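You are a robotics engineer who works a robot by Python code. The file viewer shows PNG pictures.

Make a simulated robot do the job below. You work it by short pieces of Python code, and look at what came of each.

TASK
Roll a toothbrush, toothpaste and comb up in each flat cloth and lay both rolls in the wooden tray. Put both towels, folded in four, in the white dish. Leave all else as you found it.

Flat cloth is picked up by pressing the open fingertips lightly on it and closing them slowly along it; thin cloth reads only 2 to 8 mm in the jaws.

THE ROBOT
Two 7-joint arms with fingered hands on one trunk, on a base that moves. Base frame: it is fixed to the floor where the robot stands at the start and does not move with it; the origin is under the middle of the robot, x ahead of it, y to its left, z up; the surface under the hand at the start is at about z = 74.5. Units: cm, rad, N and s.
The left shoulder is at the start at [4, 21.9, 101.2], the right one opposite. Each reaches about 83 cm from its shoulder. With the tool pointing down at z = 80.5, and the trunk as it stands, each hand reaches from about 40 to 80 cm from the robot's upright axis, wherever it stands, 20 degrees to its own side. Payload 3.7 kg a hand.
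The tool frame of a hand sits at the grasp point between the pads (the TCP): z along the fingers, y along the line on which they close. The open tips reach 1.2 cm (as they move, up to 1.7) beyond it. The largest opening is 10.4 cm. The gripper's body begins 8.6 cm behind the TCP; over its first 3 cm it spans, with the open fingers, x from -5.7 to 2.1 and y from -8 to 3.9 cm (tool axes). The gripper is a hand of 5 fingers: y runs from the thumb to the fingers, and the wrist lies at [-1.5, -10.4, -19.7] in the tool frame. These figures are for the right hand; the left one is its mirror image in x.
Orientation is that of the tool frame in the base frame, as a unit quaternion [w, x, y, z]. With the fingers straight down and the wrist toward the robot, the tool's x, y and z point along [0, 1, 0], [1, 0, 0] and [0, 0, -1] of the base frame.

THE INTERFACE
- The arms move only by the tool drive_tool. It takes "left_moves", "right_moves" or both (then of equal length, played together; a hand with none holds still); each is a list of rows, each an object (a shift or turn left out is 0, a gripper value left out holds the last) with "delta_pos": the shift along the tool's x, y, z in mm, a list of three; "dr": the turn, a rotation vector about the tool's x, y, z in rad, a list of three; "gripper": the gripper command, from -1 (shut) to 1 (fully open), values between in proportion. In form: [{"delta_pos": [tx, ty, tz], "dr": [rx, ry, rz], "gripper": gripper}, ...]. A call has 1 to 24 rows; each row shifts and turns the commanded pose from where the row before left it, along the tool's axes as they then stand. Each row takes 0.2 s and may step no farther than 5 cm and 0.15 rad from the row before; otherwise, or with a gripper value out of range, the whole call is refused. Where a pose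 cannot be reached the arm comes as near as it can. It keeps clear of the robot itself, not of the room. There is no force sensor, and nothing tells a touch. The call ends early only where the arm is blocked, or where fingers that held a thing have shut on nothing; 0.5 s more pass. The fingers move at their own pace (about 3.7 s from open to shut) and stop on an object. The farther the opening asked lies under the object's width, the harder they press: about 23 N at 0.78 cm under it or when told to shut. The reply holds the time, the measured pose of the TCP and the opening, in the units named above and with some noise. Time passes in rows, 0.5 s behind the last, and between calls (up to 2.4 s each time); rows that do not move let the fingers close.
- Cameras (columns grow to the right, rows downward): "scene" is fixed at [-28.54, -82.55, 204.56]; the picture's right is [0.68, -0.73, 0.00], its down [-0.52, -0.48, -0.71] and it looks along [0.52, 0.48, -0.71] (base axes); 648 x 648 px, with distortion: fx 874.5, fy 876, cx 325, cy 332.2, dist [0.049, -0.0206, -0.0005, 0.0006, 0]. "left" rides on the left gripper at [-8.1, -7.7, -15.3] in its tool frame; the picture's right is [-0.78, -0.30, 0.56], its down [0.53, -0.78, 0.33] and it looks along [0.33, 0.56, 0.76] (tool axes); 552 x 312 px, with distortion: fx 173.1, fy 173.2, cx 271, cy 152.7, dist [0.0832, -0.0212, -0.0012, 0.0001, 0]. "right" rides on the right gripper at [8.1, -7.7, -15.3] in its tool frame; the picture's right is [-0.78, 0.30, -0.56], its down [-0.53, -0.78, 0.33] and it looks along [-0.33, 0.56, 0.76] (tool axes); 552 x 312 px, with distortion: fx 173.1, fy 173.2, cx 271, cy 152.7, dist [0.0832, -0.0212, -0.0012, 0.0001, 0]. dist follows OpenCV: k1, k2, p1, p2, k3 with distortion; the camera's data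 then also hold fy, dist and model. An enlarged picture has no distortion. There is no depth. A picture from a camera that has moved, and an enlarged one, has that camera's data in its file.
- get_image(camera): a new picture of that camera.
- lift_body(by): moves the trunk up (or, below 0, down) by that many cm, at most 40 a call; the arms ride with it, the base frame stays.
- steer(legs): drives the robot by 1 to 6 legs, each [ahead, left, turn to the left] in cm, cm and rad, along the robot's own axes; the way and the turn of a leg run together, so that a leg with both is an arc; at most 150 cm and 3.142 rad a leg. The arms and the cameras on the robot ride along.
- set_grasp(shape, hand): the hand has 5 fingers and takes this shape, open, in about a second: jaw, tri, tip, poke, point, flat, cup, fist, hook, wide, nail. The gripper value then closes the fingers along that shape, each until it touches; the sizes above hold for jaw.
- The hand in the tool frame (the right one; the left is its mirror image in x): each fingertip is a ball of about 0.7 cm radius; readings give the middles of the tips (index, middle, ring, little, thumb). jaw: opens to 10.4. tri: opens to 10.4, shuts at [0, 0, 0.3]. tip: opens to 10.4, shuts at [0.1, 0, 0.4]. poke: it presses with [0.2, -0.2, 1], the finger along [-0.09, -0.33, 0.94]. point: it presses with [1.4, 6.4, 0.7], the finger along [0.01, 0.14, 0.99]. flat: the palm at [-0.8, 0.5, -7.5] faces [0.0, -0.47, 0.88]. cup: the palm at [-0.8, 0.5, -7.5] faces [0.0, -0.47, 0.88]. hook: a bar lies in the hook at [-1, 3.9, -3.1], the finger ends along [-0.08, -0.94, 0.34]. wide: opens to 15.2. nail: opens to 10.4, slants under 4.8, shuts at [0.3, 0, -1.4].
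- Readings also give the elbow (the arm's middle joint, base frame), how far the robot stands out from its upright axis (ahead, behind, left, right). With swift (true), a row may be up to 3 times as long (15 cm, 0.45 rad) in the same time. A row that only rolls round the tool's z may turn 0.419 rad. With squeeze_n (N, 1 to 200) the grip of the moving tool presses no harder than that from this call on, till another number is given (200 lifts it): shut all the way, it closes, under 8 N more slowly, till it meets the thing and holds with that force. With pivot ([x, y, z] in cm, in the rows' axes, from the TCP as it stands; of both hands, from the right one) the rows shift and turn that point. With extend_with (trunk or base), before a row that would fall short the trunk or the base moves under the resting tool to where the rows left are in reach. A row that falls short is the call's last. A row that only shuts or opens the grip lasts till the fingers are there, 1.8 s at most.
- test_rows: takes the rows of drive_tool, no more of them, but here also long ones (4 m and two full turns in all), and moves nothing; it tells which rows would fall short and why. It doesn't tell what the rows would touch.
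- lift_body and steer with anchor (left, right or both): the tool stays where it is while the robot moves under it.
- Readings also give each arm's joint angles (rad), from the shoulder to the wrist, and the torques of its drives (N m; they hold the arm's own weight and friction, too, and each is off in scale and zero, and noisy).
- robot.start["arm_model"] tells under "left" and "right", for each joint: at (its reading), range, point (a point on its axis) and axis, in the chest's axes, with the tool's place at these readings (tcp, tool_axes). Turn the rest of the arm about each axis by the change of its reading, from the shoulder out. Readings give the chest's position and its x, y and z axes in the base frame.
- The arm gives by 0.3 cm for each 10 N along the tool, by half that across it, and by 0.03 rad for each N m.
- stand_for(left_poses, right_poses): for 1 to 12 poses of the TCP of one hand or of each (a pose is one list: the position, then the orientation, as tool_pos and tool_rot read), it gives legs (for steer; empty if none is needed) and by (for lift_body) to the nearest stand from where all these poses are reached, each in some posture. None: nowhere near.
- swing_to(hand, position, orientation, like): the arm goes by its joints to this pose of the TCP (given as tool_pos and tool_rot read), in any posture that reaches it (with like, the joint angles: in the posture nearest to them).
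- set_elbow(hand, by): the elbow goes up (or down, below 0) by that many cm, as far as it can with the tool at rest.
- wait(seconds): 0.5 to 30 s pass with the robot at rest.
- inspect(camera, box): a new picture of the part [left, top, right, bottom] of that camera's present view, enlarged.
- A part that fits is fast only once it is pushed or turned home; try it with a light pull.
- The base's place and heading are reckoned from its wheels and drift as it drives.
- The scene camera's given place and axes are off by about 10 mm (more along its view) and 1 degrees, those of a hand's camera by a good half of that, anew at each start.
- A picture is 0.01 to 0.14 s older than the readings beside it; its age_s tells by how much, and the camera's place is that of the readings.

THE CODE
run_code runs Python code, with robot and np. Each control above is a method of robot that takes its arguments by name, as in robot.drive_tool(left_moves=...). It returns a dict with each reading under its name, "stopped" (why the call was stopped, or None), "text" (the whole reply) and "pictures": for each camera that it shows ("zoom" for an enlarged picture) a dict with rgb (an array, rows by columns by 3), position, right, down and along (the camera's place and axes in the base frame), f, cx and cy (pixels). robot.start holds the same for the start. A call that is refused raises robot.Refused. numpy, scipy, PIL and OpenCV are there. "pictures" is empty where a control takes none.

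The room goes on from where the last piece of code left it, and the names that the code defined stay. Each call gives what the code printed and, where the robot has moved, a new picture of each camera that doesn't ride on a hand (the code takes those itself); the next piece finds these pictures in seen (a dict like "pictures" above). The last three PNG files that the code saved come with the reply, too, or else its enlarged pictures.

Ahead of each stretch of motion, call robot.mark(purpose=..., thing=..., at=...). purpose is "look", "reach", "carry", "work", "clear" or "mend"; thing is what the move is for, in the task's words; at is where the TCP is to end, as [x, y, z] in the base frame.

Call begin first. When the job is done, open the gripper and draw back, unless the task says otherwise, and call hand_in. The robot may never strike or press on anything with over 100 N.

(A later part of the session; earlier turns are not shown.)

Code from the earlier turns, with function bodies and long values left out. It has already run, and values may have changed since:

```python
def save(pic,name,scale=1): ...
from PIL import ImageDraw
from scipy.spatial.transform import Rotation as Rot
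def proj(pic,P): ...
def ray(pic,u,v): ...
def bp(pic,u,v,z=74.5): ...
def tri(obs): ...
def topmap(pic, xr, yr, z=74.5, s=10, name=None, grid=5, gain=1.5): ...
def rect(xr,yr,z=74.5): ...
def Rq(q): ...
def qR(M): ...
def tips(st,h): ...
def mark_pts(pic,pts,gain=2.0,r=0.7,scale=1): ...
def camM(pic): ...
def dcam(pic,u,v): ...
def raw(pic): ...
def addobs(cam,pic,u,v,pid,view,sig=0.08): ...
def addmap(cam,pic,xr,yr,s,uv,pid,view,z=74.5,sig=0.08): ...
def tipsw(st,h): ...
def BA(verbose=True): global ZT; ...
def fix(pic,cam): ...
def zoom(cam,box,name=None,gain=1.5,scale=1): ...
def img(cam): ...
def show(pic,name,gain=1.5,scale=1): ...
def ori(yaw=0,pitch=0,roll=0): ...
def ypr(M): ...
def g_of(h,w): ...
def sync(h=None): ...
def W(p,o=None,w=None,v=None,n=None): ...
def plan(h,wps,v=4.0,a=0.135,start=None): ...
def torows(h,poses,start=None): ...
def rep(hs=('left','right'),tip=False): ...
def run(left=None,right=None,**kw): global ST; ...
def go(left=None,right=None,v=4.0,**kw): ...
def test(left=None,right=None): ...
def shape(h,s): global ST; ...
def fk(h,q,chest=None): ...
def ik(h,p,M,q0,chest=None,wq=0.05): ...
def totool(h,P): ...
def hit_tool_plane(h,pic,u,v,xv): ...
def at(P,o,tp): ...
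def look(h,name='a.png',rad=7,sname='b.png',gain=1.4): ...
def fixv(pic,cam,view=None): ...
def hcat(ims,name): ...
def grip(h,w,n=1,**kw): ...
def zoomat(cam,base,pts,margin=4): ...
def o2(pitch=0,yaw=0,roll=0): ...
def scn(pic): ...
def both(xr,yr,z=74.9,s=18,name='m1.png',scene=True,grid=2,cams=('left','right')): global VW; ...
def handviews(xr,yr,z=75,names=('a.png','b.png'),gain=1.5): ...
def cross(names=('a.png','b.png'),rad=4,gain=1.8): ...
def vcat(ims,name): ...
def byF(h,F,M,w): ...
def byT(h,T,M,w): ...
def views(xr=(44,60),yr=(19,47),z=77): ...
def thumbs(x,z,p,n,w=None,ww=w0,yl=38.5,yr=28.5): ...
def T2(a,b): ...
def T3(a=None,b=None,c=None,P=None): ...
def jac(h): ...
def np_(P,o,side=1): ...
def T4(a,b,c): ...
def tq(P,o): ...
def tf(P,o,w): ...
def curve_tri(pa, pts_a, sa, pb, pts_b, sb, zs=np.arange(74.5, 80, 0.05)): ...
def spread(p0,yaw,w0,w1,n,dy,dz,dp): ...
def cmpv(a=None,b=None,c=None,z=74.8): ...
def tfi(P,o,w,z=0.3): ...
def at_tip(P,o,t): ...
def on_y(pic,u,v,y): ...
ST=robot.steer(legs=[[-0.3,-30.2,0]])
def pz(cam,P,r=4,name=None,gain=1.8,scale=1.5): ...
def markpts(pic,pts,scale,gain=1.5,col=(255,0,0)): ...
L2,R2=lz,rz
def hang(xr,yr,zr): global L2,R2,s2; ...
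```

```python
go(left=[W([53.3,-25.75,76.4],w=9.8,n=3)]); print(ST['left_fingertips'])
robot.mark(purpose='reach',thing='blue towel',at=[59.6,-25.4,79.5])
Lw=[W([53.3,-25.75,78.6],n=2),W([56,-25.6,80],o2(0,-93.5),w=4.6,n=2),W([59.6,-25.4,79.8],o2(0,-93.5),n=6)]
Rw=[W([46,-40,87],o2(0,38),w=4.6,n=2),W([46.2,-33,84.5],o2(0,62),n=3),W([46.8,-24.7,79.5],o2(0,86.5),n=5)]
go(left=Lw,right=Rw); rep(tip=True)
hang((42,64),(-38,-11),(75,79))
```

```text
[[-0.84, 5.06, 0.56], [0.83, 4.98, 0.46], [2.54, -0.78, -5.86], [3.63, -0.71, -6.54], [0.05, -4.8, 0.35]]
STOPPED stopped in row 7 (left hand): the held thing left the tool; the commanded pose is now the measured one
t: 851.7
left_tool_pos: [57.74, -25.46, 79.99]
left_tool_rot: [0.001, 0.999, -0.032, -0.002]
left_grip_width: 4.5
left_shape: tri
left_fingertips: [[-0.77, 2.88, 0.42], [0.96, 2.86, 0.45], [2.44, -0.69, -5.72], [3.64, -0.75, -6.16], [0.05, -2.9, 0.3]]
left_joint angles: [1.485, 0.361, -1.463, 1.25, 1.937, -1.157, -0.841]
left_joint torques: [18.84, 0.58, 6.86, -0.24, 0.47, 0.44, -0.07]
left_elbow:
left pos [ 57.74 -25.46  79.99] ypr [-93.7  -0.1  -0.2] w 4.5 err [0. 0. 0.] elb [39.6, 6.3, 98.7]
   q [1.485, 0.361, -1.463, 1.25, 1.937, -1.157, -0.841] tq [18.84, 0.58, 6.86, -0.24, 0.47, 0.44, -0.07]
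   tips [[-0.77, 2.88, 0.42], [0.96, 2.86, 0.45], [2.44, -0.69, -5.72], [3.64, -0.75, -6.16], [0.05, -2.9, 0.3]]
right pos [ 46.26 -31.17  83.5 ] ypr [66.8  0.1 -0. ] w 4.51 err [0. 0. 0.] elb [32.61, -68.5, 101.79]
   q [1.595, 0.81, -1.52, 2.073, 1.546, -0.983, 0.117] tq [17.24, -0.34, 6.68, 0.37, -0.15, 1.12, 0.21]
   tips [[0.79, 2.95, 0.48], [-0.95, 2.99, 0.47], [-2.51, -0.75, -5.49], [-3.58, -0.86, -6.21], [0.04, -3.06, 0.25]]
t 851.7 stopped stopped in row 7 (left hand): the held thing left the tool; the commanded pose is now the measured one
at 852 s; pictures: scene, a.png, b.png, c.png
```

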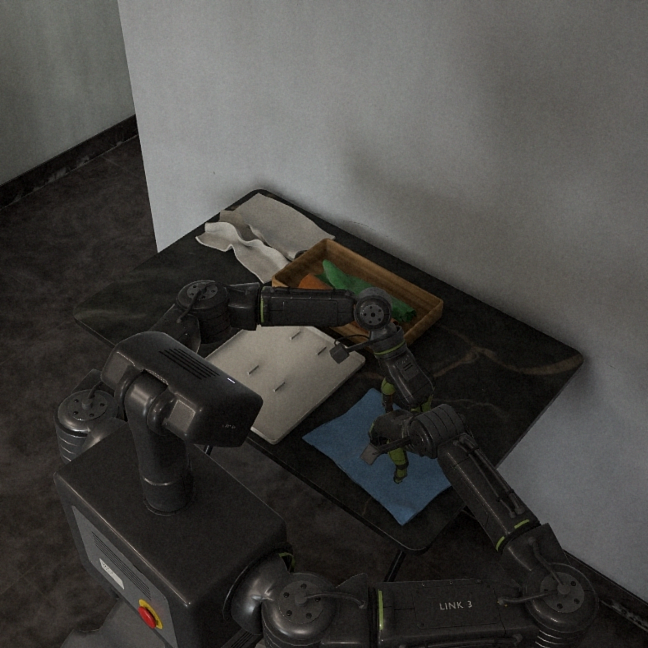

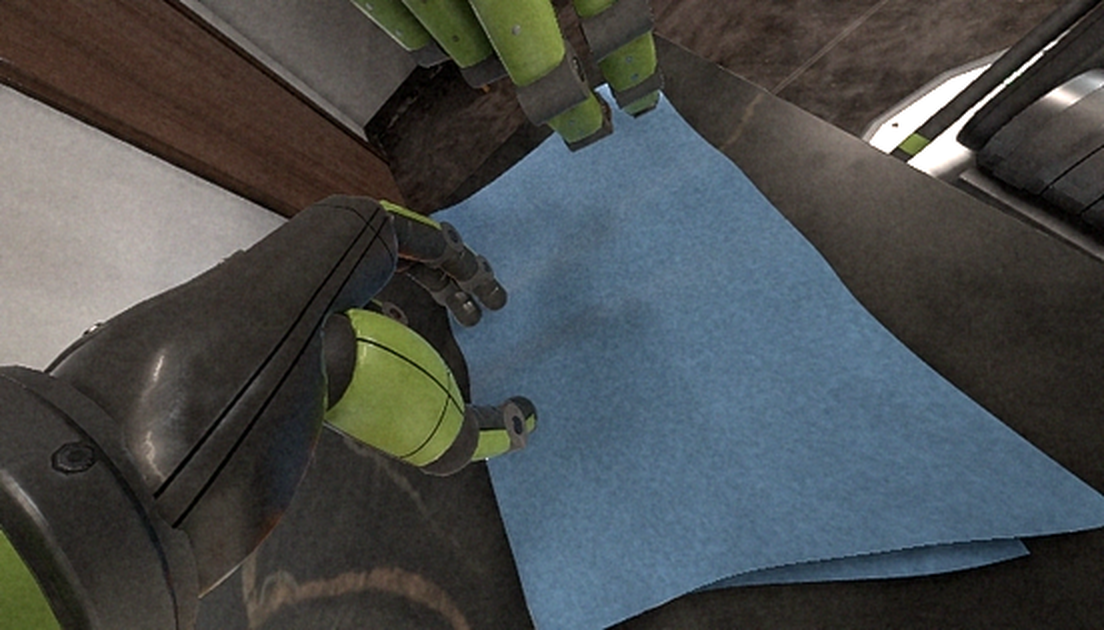

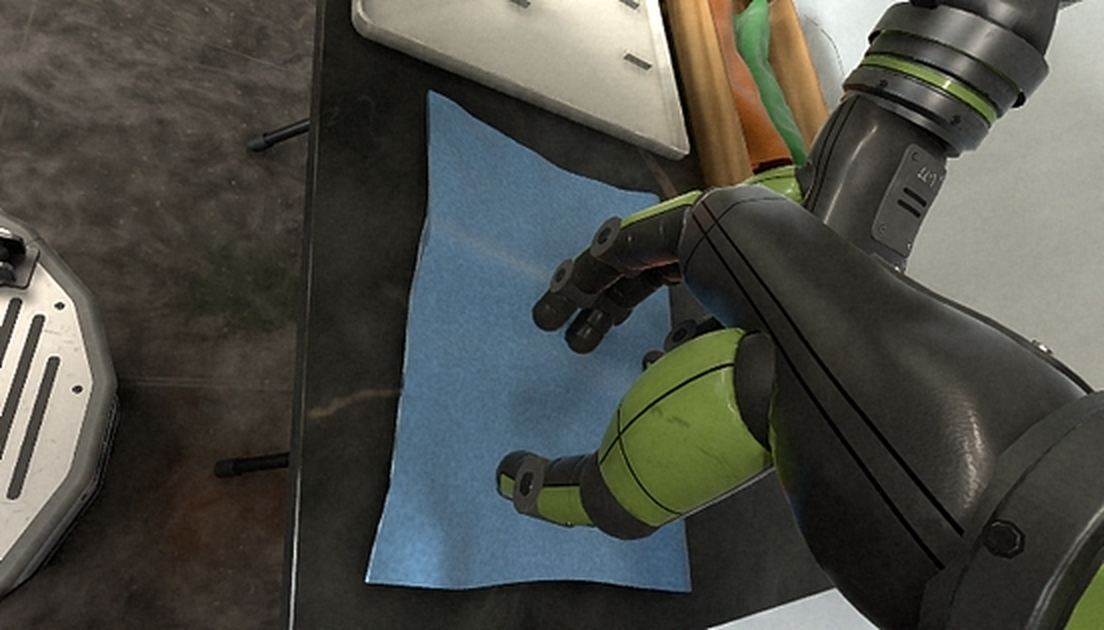

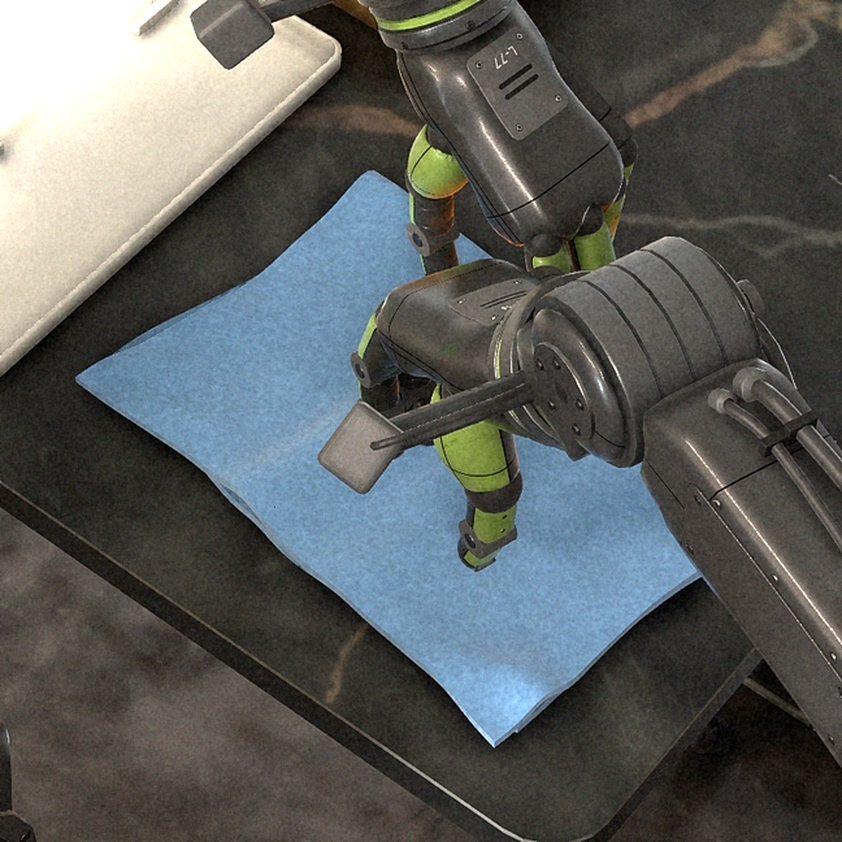

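```python
def maps(xr,yr,z,s=17,name='a.png',hs=('left','right'),cams=('left','right','scene')):
    ims=[]
    for c in cams:
        if c=='scene': pic=scn(zoomat('scene',scn(img('scene')),rect(xr,yr,z)))
        else: pic=fixv(img(c),c)
        I=topmap(pic,xr,yr,z,s,grid=2,gain=1.6); d=ImageDraw.Draw(I)
        for h in hs:
            for p in tips(ST,h)[[0,1,4]]:
                u=(yr[1]-p[1])*s; v=(xr[1]-p[0])*s; d.ellipse([u-4,v-4,u+4,v+4],outline=(255,0,0))
        ims.append(I)
    hcat(ims,name)
maps((40,66),(-42,-8),75.6)
for nm,a,b,c in [('NL',None,(429,90),(76,378)),('NR',None,(366,582),(494,745)),('FL',None,None,(370,170)),('FR',None,(691,590),None)]:
    print(nm); cmpv(a,b,c,75.6)
```

```text
NL
[('R', array([ 44.6 , -12.02,  75.6 ])), ('S', array([ 44.53, -12.07,  75.6 ]))]
NR
[('R', array([ 42.94, -37.24,  75.6 ])), ('S', array([ 42.54, -37.34,  75.6 ]))]
FL
[('S', array([ 62.67, -13.58,  75.6 ]))]
FR
[('R', array([ 61.21, -39.03,  75.6 ]))]
at 852 s; pictures: a.png
```

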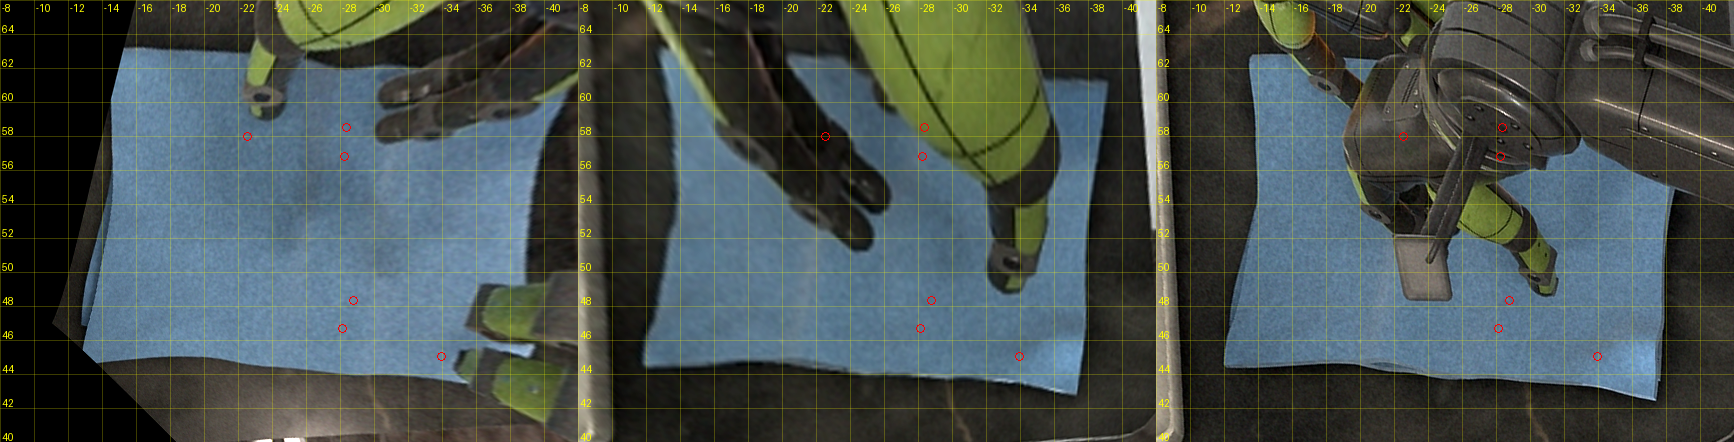

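```python
robot.mark(purpose='reach',thing='blue towel',at=[59.6,-26.15,76.3])
Lw=[W([59.5,-26.1,79],o2(0,-95.5),n=4),W([59.5,-26.15,77.2],n=2),W([59.5,-26.15,76.35],n=2)]
Rw=[W([46.5,-25,79],o2(0,84.5),n=4),W([46.5,-24.5,76.9],n=2),W([46.5,-24.5,75.95],n=2)]
go(left=Lw,right=Rw); rep(tip=True)
maps((40,66),(-42,-8),75.6)
```

```text
left pos [ 59.54 -26.16  76.63] ypr [-95.3  -0.2   0.4] w 4.56 err [ 0.04 -0.01  0.28] elb [40.0, 3.99, 96.69]
   q [1.421, 0.288, -1.45, 1.101, 1.923, -1.159, -0.969] tq [16.09, -0.25, 4.46, -0.83, -0.01, 0.05, -0.15]
   tips [[-0.77, 3.02, 0.4], [0.94, 3.02, 0.47], [2.53, -0.67, -5.5], [3.58, -0.93, -6.09], [0.03, -3.05, 0.27]]
right pos [ 46.52 -24.47  76.22] ypr [84.3 -0.1  0.1] w 4.55 err [0.02 0.03 0.27] elb [36.69, -62.5, 97.4]
   q [1.436, 0.576, -1.573, 1.861, 1.587, -0.897, -0.239] tq [17.02, 0.04, 5.11, 0.65, 0.08, 0.31, 0.11]
   tips [[0.79, 2.95, 0.48], [-0.95, 2.99, 0.47], [-2.51, -0.75, -5.49], [-3.58, -0.86, -6.21], [0.04, -3.06, 0.25]]
t 853.8 stopped None
at 854 s; pictures: scene, a.png
```

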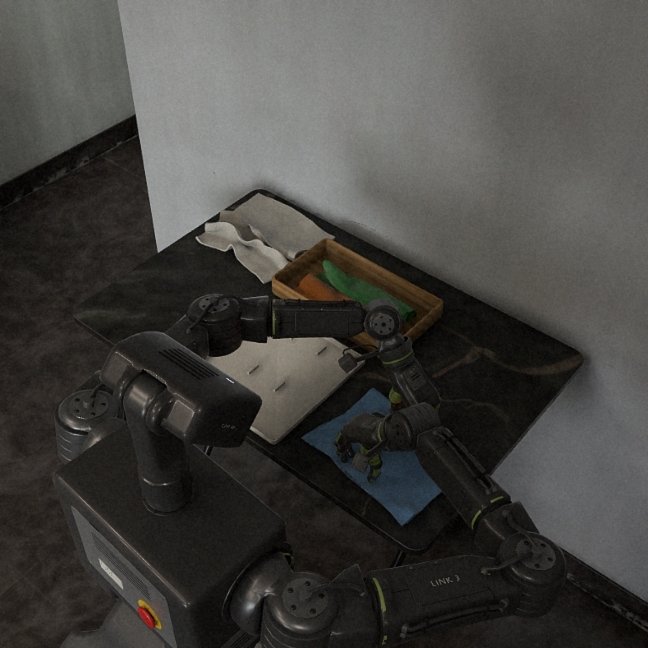

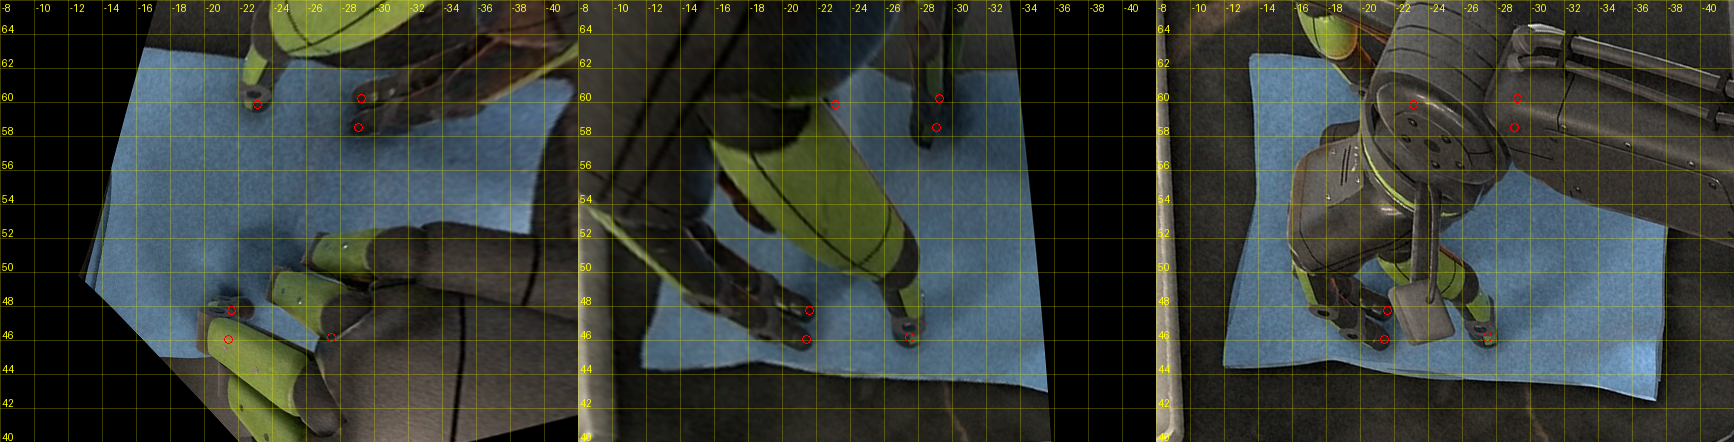

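```python
robot.mark(purpose='work',thing='blue towel',at=[59.5,-26.15,76.35])
cl=[W(None,w=3.5,n=2),W(None,w=2.3,n=2),W(None,w=0,n=5)]
go(left=cl,right=cl,squeeze_n=11); rep(tip=True)
hang((42,64),(-36,-14),(75,79))
```

```text
left pos [ 59.53 -26.19  76.6 ] ypr [-95.3  -0.2   0.4] w 1.54 err [ 0.03 -0.04  0.25] elb [39.99, 3.89, 96.69]
   q [1.421, 0.286, -1.452, 1.101, 1.923, -1.161, -0.969] tq [16.93, 0.0, 4.25, -0.64, -0.03, 0.22, -0.1]
   tips [[-0.86, 1.23, 0.24], [0.86, 1.33, 0.28], [2.52, -0.46, -6.63], [3.74, -0.47, -7.11], [-0.22, -1.11, 0.15]]
right pos [ 46.57 -24.46  76.12] ypr [84.3 -0.1  0.1] w 1.66 err [0.07 0.04 0.17] elb [36.69, -62.5, 97.4]
   q [1.436, 0.576, -1.573, 1.859, 1.585, -0.895, -0.239] tq [16.98, -1.2, 4.91, 1.11, 0.22, 0.25, 0.13]
   tips [[0.8, 1.39, 0.33], [-0.84, 1.39, 0.29], [-2.48, -0.42, -6.57], [-3.7, -0.59, -6.98], [0.1, -1.05, 0.14]]
t 856.5 stopped None
at 857 s; pictures: scene, a.png, b.png, c.png
```

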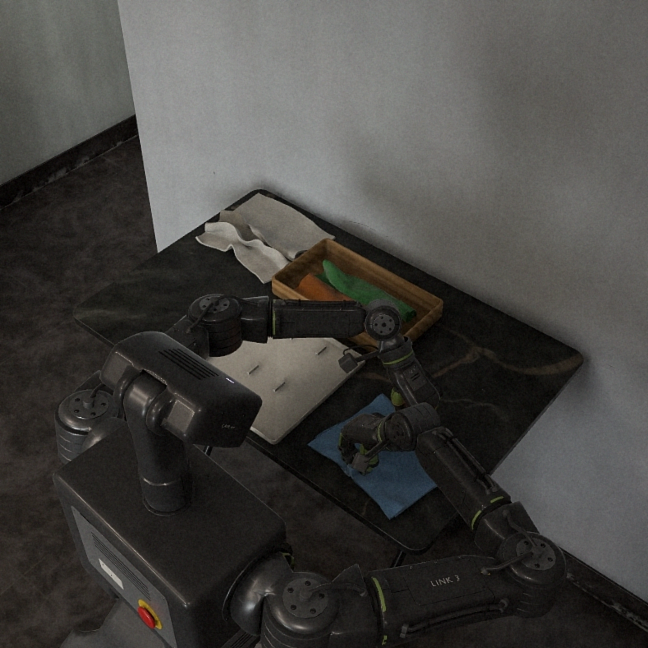

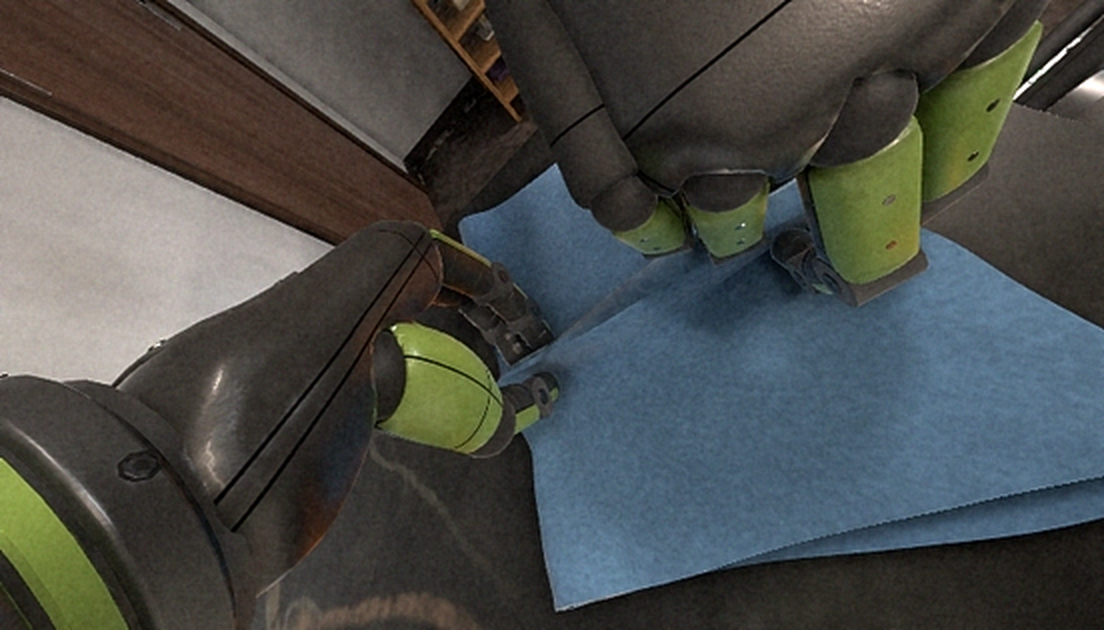

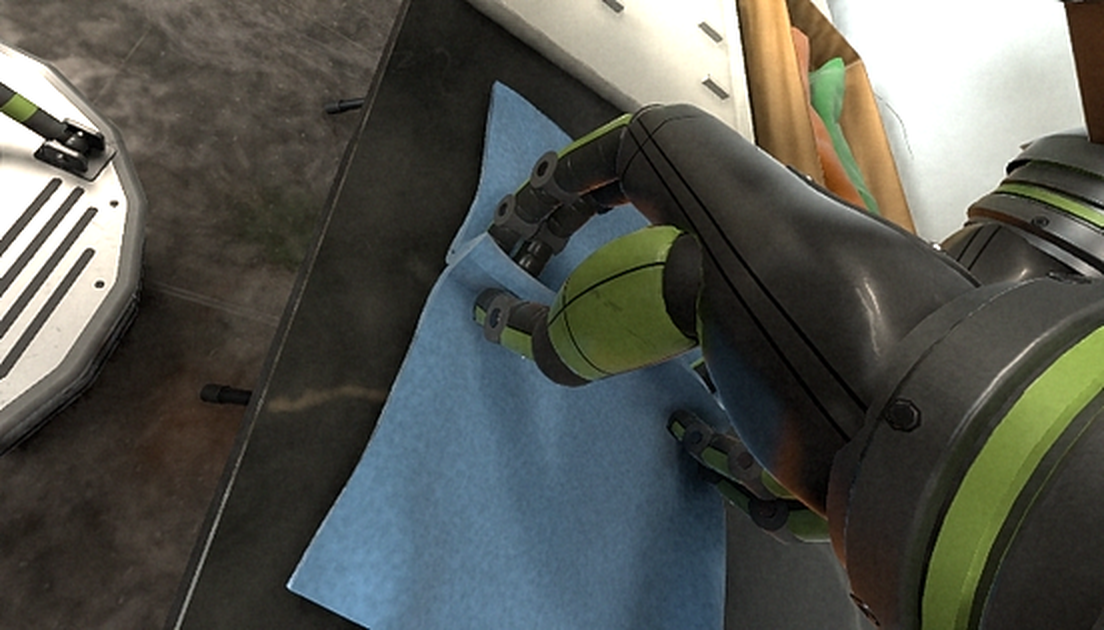

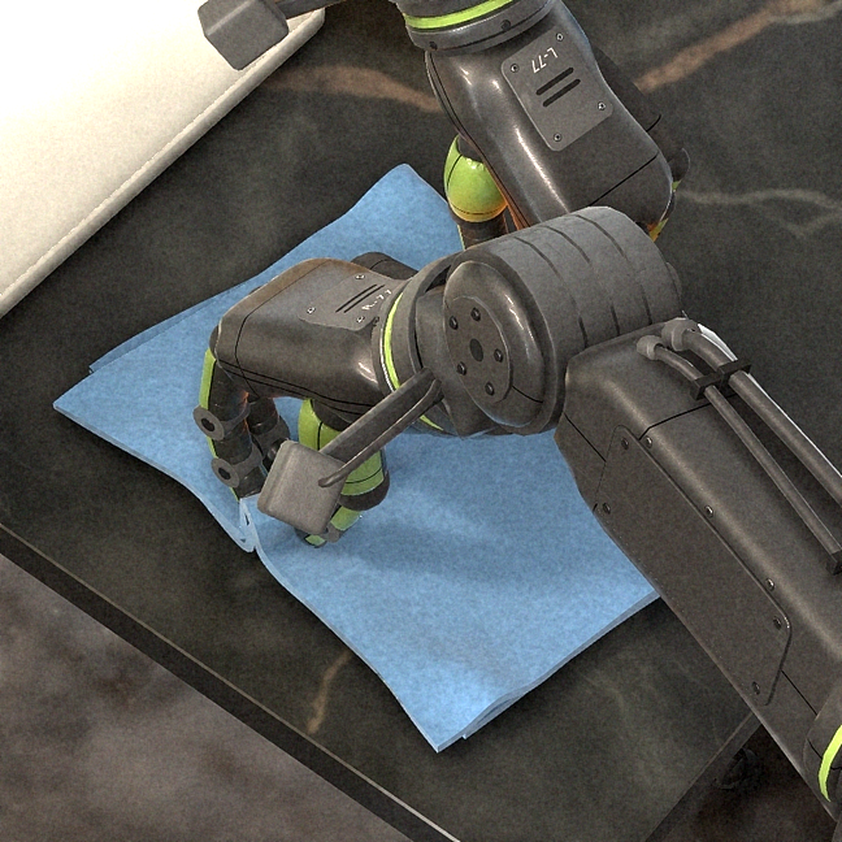

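```python
robot.mark(purpose='work',thing='blue towel',at=[59.6,-26.1,91])
go(left=[W([59.5,-26.15,78],n=2),W([59.6,-26.1,83],n=4)],right=[W([46.5,-24.5,77.6],n=2),W([46.4,-24.5,82.6],n=4)]); rep(tip=True)
hang((42,64),(-36,-14),(75,83))
```

```text
left pos [ 59.56 -26.14  83.1 ] ypr [-95.3   0.    0.3] w 1.3 err [-0.04 -0.04  0.1 ] elb [40.31, 4.11, 100.3]
   q [1.534, 0.29, -1.435, 1.114, 1.976, -1.241, -0.909] tq [19.19, 0.92, 6.46, -0.96, 0.27, 0.87, -0.16]
   tips [[-0.93, 1.21, 0.4], [0.86, 1.19, 0.29], [2.52, -0.46, -6.63], [3.74, -0.47, -7.11], [-0.22, -0.94, 0.18]]
right pos [ 46.49 -24.47  82.76] ypr [84.2  0.1  0.1] w 1.56 err [0.09 0.03 0.16] elb [36.91, -62.6, 100.9]
   q [1.557, 0.578, -1.504, 1.878, 1.698, -0.995, -0.204] tq [17.83, -1.51, 6.18, 1.48, 0.63, 0.91, 0.24]
   tips [[0.8, 1.39, 0.33], [-0.83, 1.47, 0.33], [-2.48, -0.42, -6.57], [-3.7, -0.59, -6.98], [0.1, -0.99, 0.14]]
t 858.2 stopped None
at 858 s; pictures: scene, a.png, b.png, c.png
```

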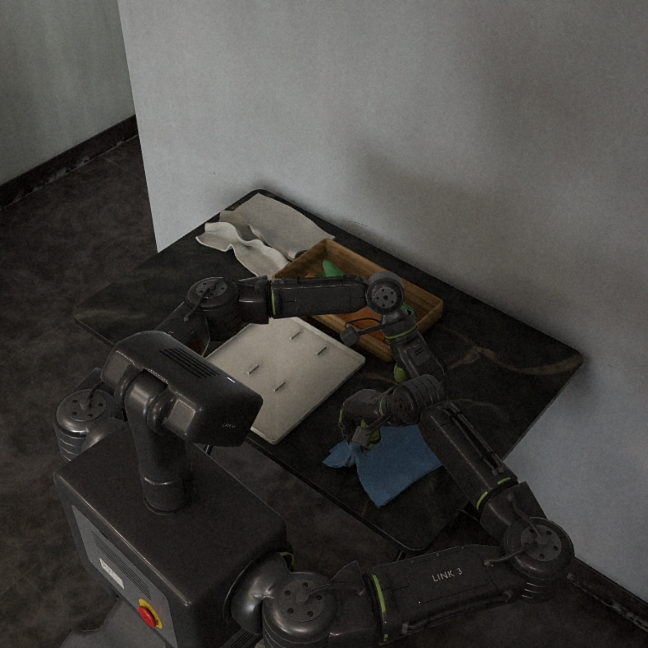

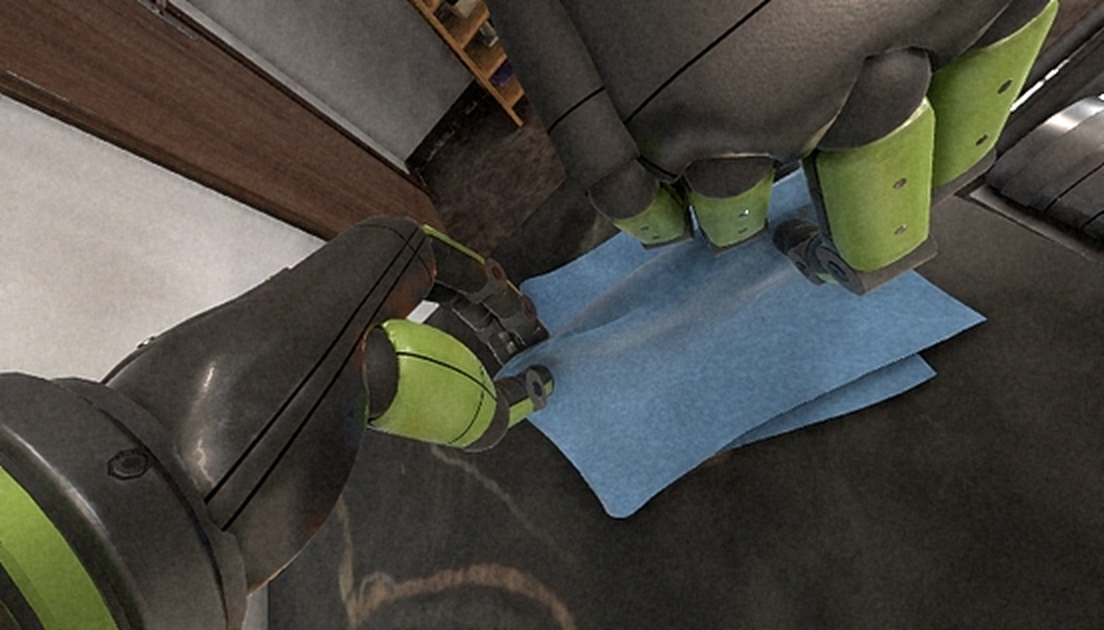

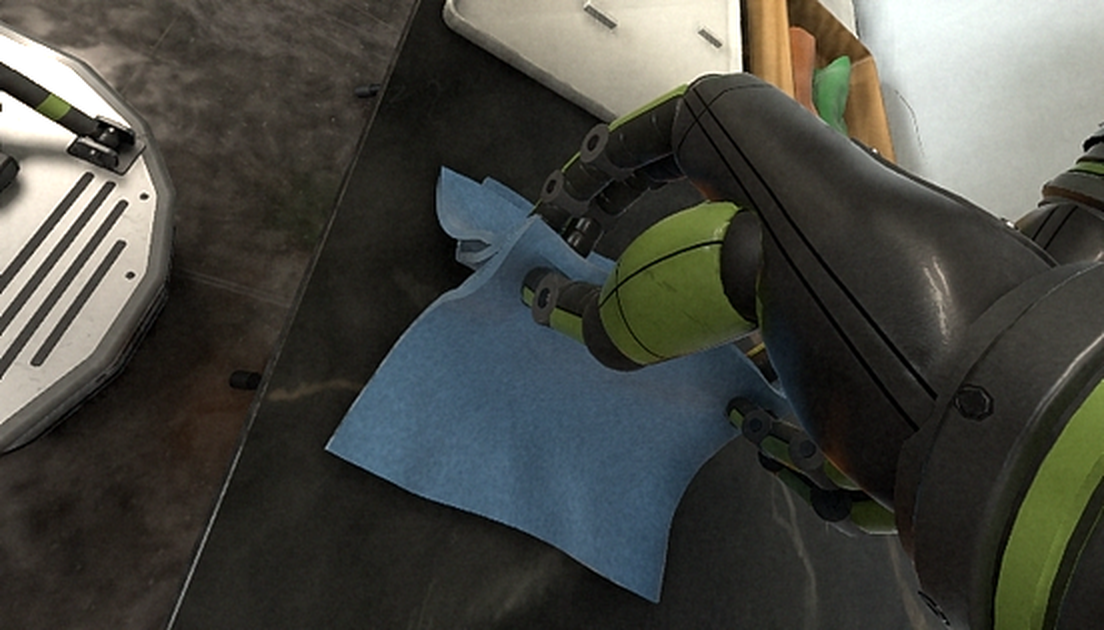

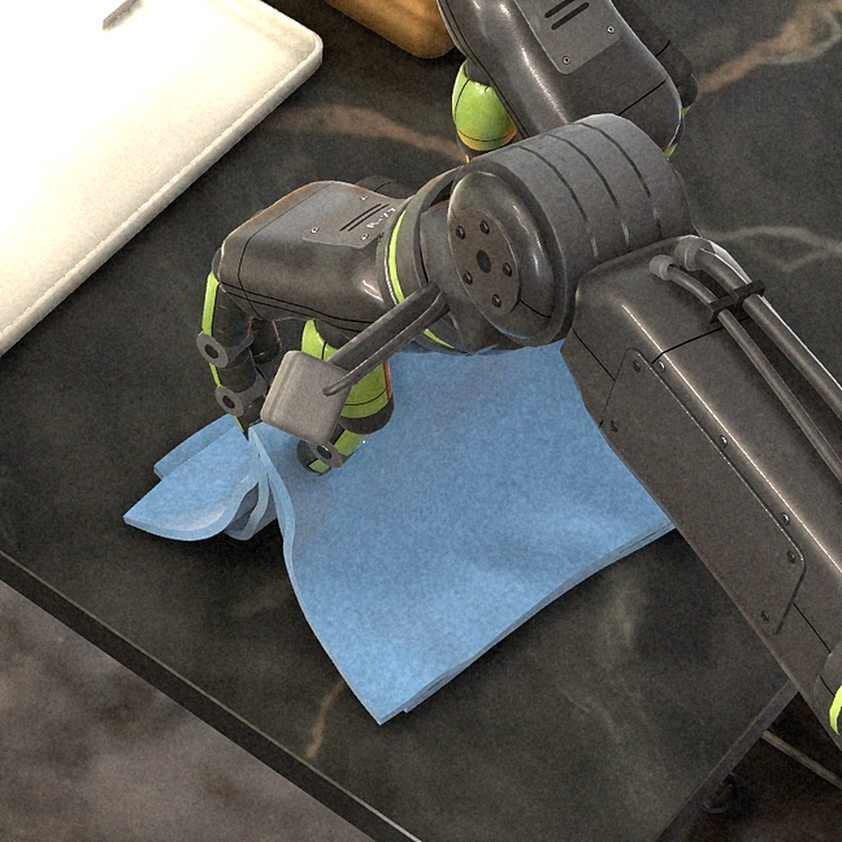

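```python
robot.mark(purpose='work',thing='blue towel',at=[60,-25.3,91.5])
go(left=[W([60.1,-25.2,91.5],o2(0,-90),n=5)],right=[W([46.8,-25.2,91.1],o2(0,90),n=5)]); rep()
hang((42,64),(-34,-16),(77,91))
print({k:ST[k] for k in ST if 'base' in k or 'stand' in k})
```

```text
left pos [ 60.01 -25.25  91.52] ypr [-90.1   0.1  -0. ] w 1.18 err [-0.09 -0.05  0.02] elb [40.11, 4.3, 104.81]
   q [1.672, 0.298, -1.393, 1.094, 2.005, -1.328, -0.771] tq [19.85, 0.33, 6.43, -1.89, 0.04, 0.83, -0.15]
right pos [ 46.86 -25.22  91.19] ypr [89.9 -0.2 -0.1] w 1.57 err [ 0.06 -0.02  0.09] elb [37.1, -61.99, 104.09]
   q [1.656, 0.557, -1.365, 1.782, 1.904, -1.183, -0.342] tq [20.02, -1.67, 6.7, 0.26, 0.98, 0.51, 0.25]
t 859.9 stopped None
{'stands out': [61.0, 42.0, 37.0, 44.0]}
at 861 s; pictures: scene, a.png, b.png, c.png
```

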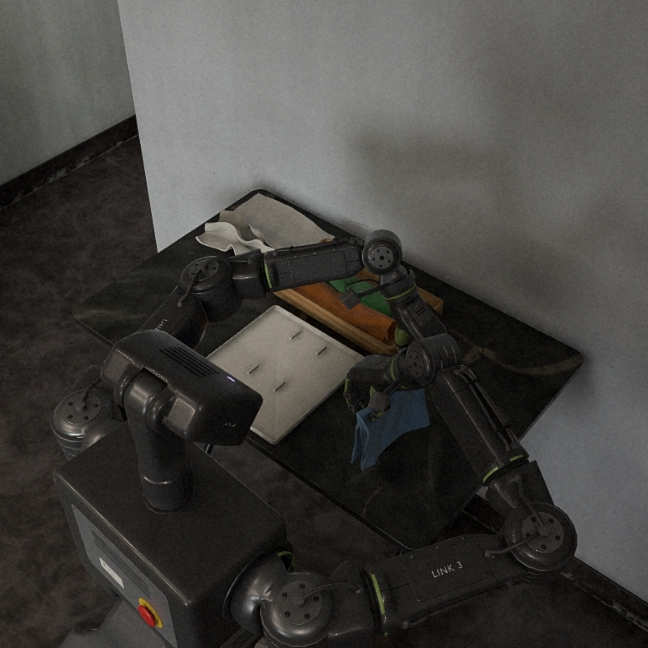

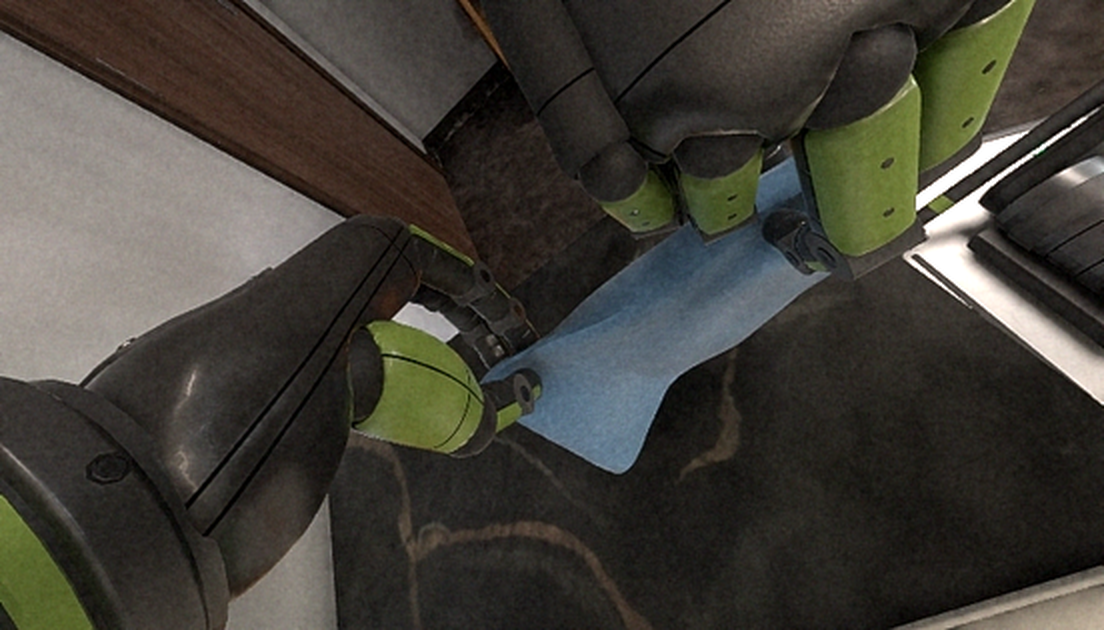

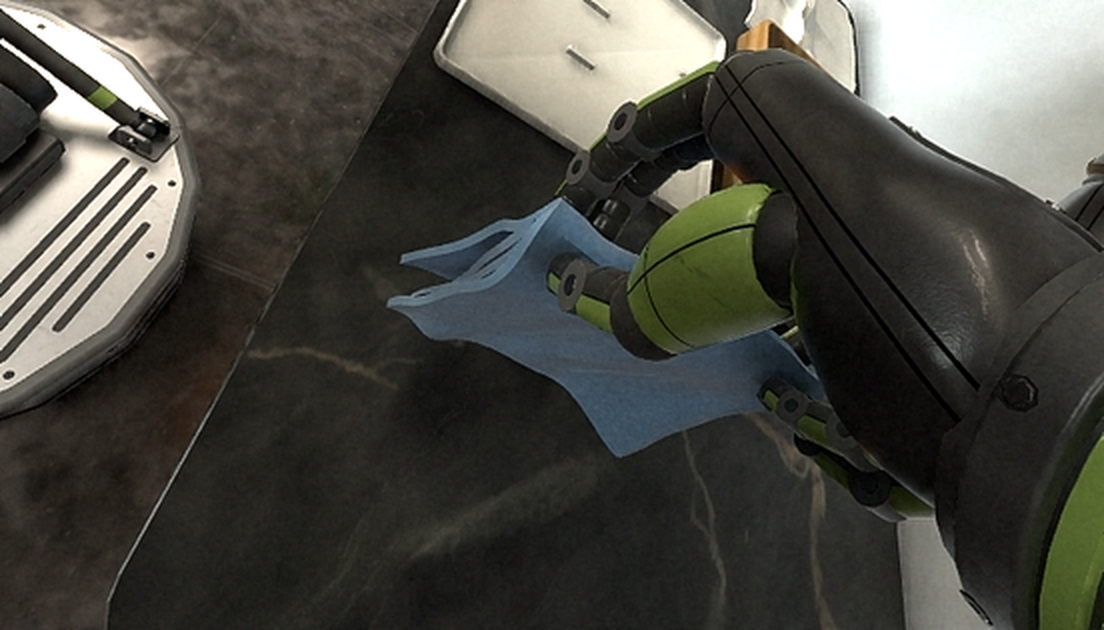

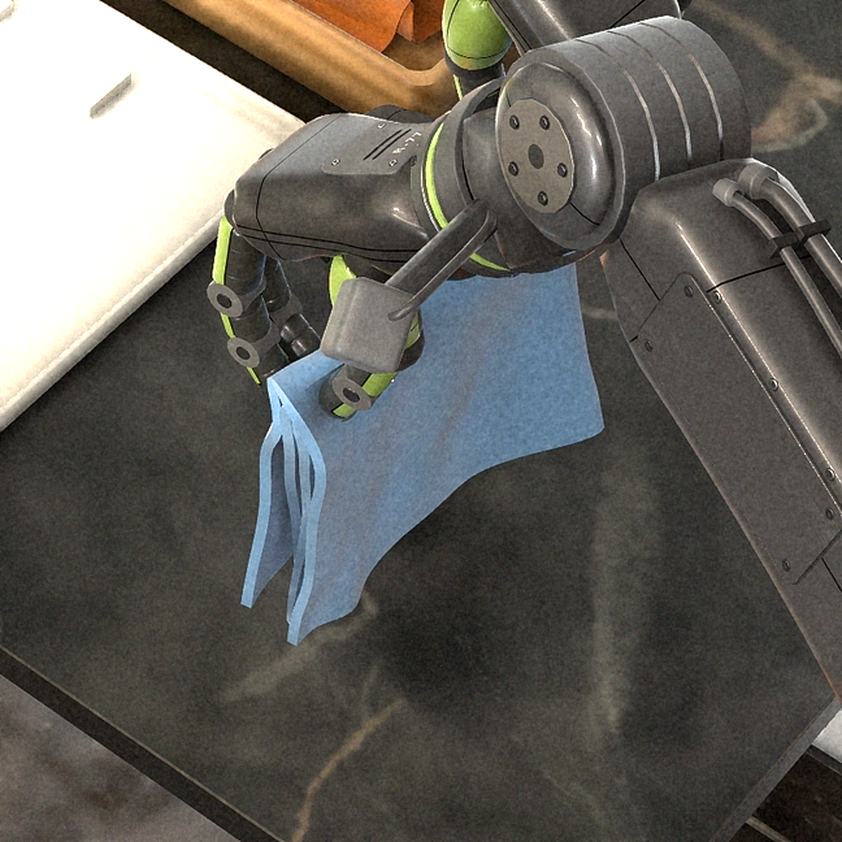

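```python
print('near -y',T3(None,(388,303),(292,643)),'near +y',T3(None,(401,262),(246,605)),'far -y',T3(None,(621,457),(603,430)))
print('far +y', [bp(L2,623/2,473/2,z).round(1) for z in (79,80,81,82)])
z1=pz('right',[44.5,-25.2,85],r=5,scale=2,name='a.png'); z2=pz('scene',[44.5,-25.2,85],r=5,scale=1.5,name='b.png')
print(ST['text'][-900:])
```

```text
near -y (array([ 44.28, -26.65,  79.17]), array([0.02, 0.02])) near +y (array([ 43.59, -24.93,  80.61]), array([0.08, 0.08])) far -y (array([ 61.48, -28.37,  78.1 ]), array([0.09, 0.09]))
far +y [array([ 61.4, -20.6,  79. ]), array([ 61.1, -20.4,  80. ]), array([ 60.8, -20.3,  81. ]), array([ 60.4, -20.2,  82. ])]
71]
left_joint torques: [19.85, 0.33, 6.43, -1.89, 0.04, 0.83, -0.15]
left_elbow: [40.11, 4.3, 104.81]
right_tool_pos: [46.86, -25.22, 91.19]
right_tool_rot: [0.001, 0.001, 1.0, 0.002]
right_grip_width: 1.57
right_shape: tri
right_fingertips: [[0.8, 1.39, 0.33], [-0.83, 1.47, 0.33], [-2.48, -0.42, -6.57], [-3.7, -0.59, -6.98], [0.04, -1.0, 0.17]]
right_joint angles: [1.656, 0.557, -1.365, 1.782, 1.904, -1.183, -0.342]
right_joint torques: [20.02, -1.67, 6.7, 0.26, 0.98, 0.51, 0.25]
right_elbow: [37.1, -61.99, 104.09]
left joints allow a turn about the tool's z of: [0.524, -1.745]
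right joints allow a turn about the tool's z of: [3.665, -1.745]
trunk travel left (down, up): [-24.8, 22.4]
robot x, y, heading: [5.17, -25.16, -0.002]
stands out: [61.0, 42.0, 37.0, 44.0]
chest position: [5.55, -25.01, 101.31]
chest axes: [[1.0, -0.0013, -0.0023], [0.0013, 1.0, 0.0002], [0.0023, -0.0002, 1.0]]
at 861 s; pictures: a.png, b.png
```

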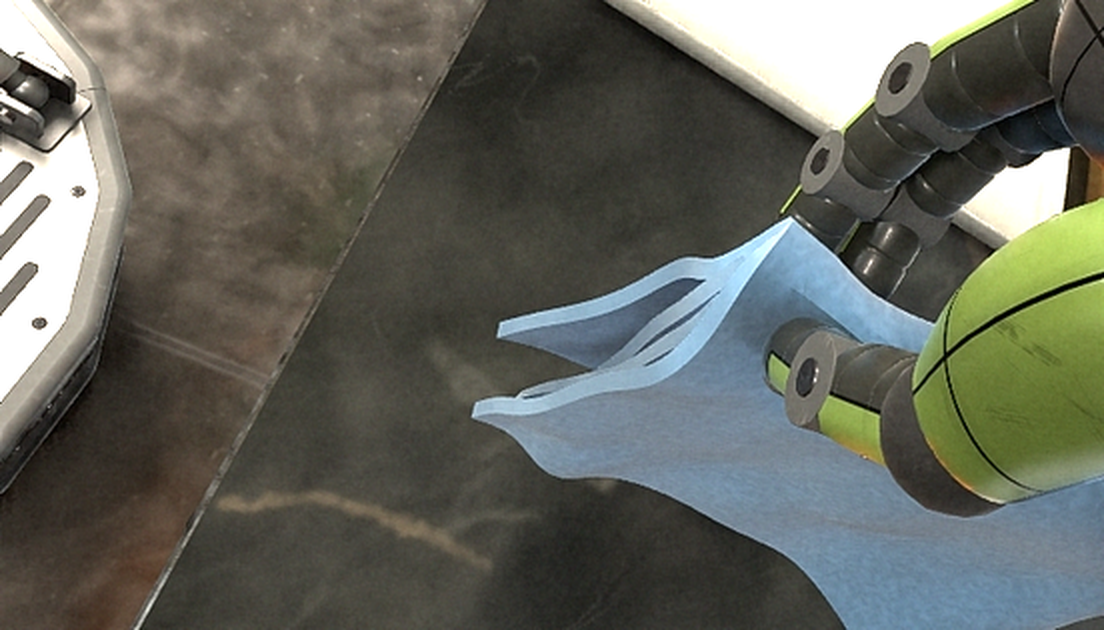

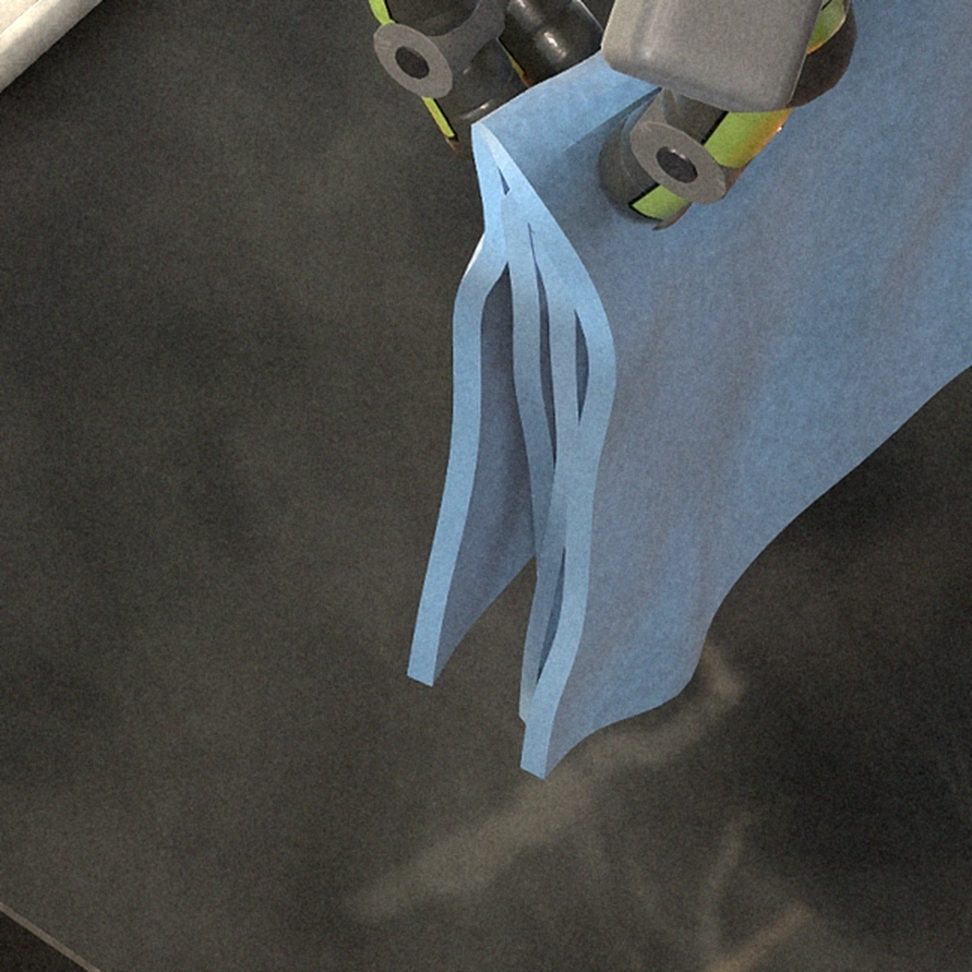

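```python
def pair(c,ang,z,d=13.3,tw=0,pl=0,pr=0):
    u=np.array([np.cos(np.radians(ang)),np.sin(np.radians(ang)),0]); c=np.array([c[0],c[1],z],float)
    Rl=Rot.from_rotvec(u*np.radians(pl)).as_matrix(); Rr=Rot.from_rotvec(u*np.radians(pr)).as_matrix()
    return W(c+u*d/2,Rl@o2(0,-90+ang)),W(c-u*d/2-[0,0,0.4],Rr@o2(0,90+ang-tw))
import io,contextlib
def tst(seq):
    b=io.StringIO()
    with contextlib.redirect_stdout(b):
        try: test([s[0] for s in seq],[s[1] for s in seq])
        except Exception as e: print('ERR',e)
    return ' | '.join(x for x in b.getvalue().split('\n') if 'fingertips' not in x)[:420]
for tw,pr in ((0,0),(25,0),(25,-20),(0,-25)):
  for xs in ((42,54),(66,54)):
    seq=[pair((53.5,-15),30,91.5,tw=tw/3,pr=pr/3),pair((52,-5),60,91.5,tw=tw*2/3,pr=pr*2/3),pair((xs[0],3.7),90,88,tw=tw,pr=pr),pair((xs[1],3.7),90,78.5,tw=tw,pr=pr)]
    print(tw,pr,xs,tst(seq))
```

```text
0 0 (42, 54) right hand would fall short: row 3, 4 (row 3: joint 2 at its end (1 is at the shoulder); short by 7.8 cm and 0.384 rad; no clear posture reaches the last pose from here; it does with the base 14.1 cm ahead and 14.1 to the left; with extend_with the robot looks for a place from which the rows are in reach) | 
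0 0 (66, 54) right hand would fall short: row 3, 4 (row 3: joint 2 at its end (1 is at the shoulder); short by 18.2 cm and 0.489 rad; no clear posture reaches the last pose from here; it does with the base 14.1 cm ahead and 14.1 to the left; with extend_with the robot looks for a place from which the rows are in reach) | 
25 0 (42, 54) right hand would fall short: row 3, 4 (row 3: joint 2 at its end (1 is at the shoulder); short by 1.5 cm and 0.052 rad; no clear posture reaches the last pose from here; it does with the base 20.0 cm ahead and 0.0 to the left; with extend_with the robot looks for a place from which the rows are in reach) | 
25 0 (66, 54) right hand would fall short: row 3, 4 (row 3: joint 2 at its end (1 is at the shoulder); short by 15.7 cm and 0.297 rad; no clear posture reaches the last pose from here; it does with the base 20.0 cm ahead and 0.0 to the left; with extend_with the robot looks for a place from which the rows are in reach) | 
25 -20 (42, 54) right hand would fall short: row 4 (row 4: joint 2 at its end (1 is at the shoulder); short by 8.2 cm and 0.0 rad; no clear posture reaches the last pose from here; it does with the base 10.0 cm ahead and 0.0 to the left; it does with the tool turned by [0.454, -0.227, 0.157] rad about the base axes; with extend_with the robot looks for a place from which the rows are in reach) | 
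25 -20 (66, 54) right hand would fall short: row 3, 4 (row 3: joint 2 at its end (1 is at the shoulder); short by 13.4 cm and 0.279 rad; no clear posture reaches the last pose from here; it does with the base 10.0 cm ahead and 0.0 to the left; it does with the tool turned by [0.454, -0.227, 0.157] rad about the base axes; with extend_with the robot looks for a place from which the rows are in reach) | 
0 -25 (42, 54) right hand would fall short: row 3, 4 (row 3: joint 2 at its end (1 is at the shoulder); short by 4.2 cm and 0.209 rad; no clear posture reaches the last pose from here; it does with the base 7.1 cm ahead and 7.1 to the left; it does with the tool turned by [0.332, -0.367, 0.157] rad about the base axes; with extend_with the robot looks for a place from which the rows are in reach) | 
0 -25 (66, 54) right hand would fall short: row 3, 4 (row 3: joint 2 at its end (1 is at the shoulder); short by 16.6 cm and 0.454 rad; no clear posture reaches the last pose from here; it does with the base 7.1 cm ahead and 7.1 to the left; it does with the tool turned by [0.332, -0.367, 0.157] rad about the base axes; with extend_with the robot looks for a place from which the rows are in reach) |
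at 861 s; pictures: scene
```

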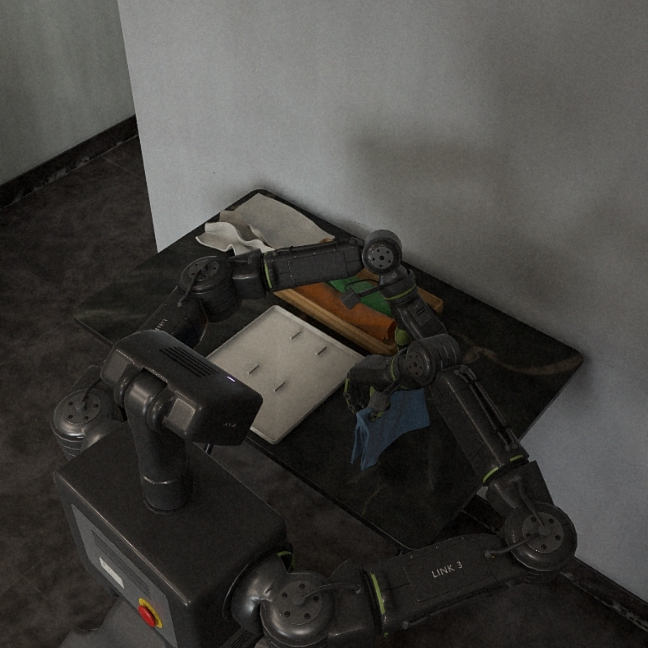

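```python
robot.mark(purpose='carry',thing='blue towel',at=[60,4.8,91.5])
ST=robot.steer(legs=[[0,30,0]]); sync(); print(ST['stopped'],ST['robot x, y, heading']); rep()
hang((38,70),(-11,18),(75,82))
```

```text
None [5.29, 5.43, 0.001]
left pos [60.14  5.55 91.55] ypr [-90.    0.1   0. ] w 1.18 err [0. 0. 0.] elb [40.09, 35.0, 104.79]
   q [1.672, 0.298, -1.393, 1.094, 2.005, -1.328, -0.771] tq [19.71, 1.25, 6.32, -1.53, 0.03, 0.91, -0.14]
right pos [47.01  5.62 91.15] ypr [90.  -0.2  0. ] w 1.57 err [0. 0. 0.] elb [37.31, -31.29, 104.09]
   q [1.656, 0.555, -1.367, 1.782, 1.902, -1.182, -0.34] tq [20.11, -2.09, 6.55, 0.61, 0.9, 0.61, 0.28]
t 863.9 stopped None
at 866 s; pictures: scene, a.png, b.png, c.png
```

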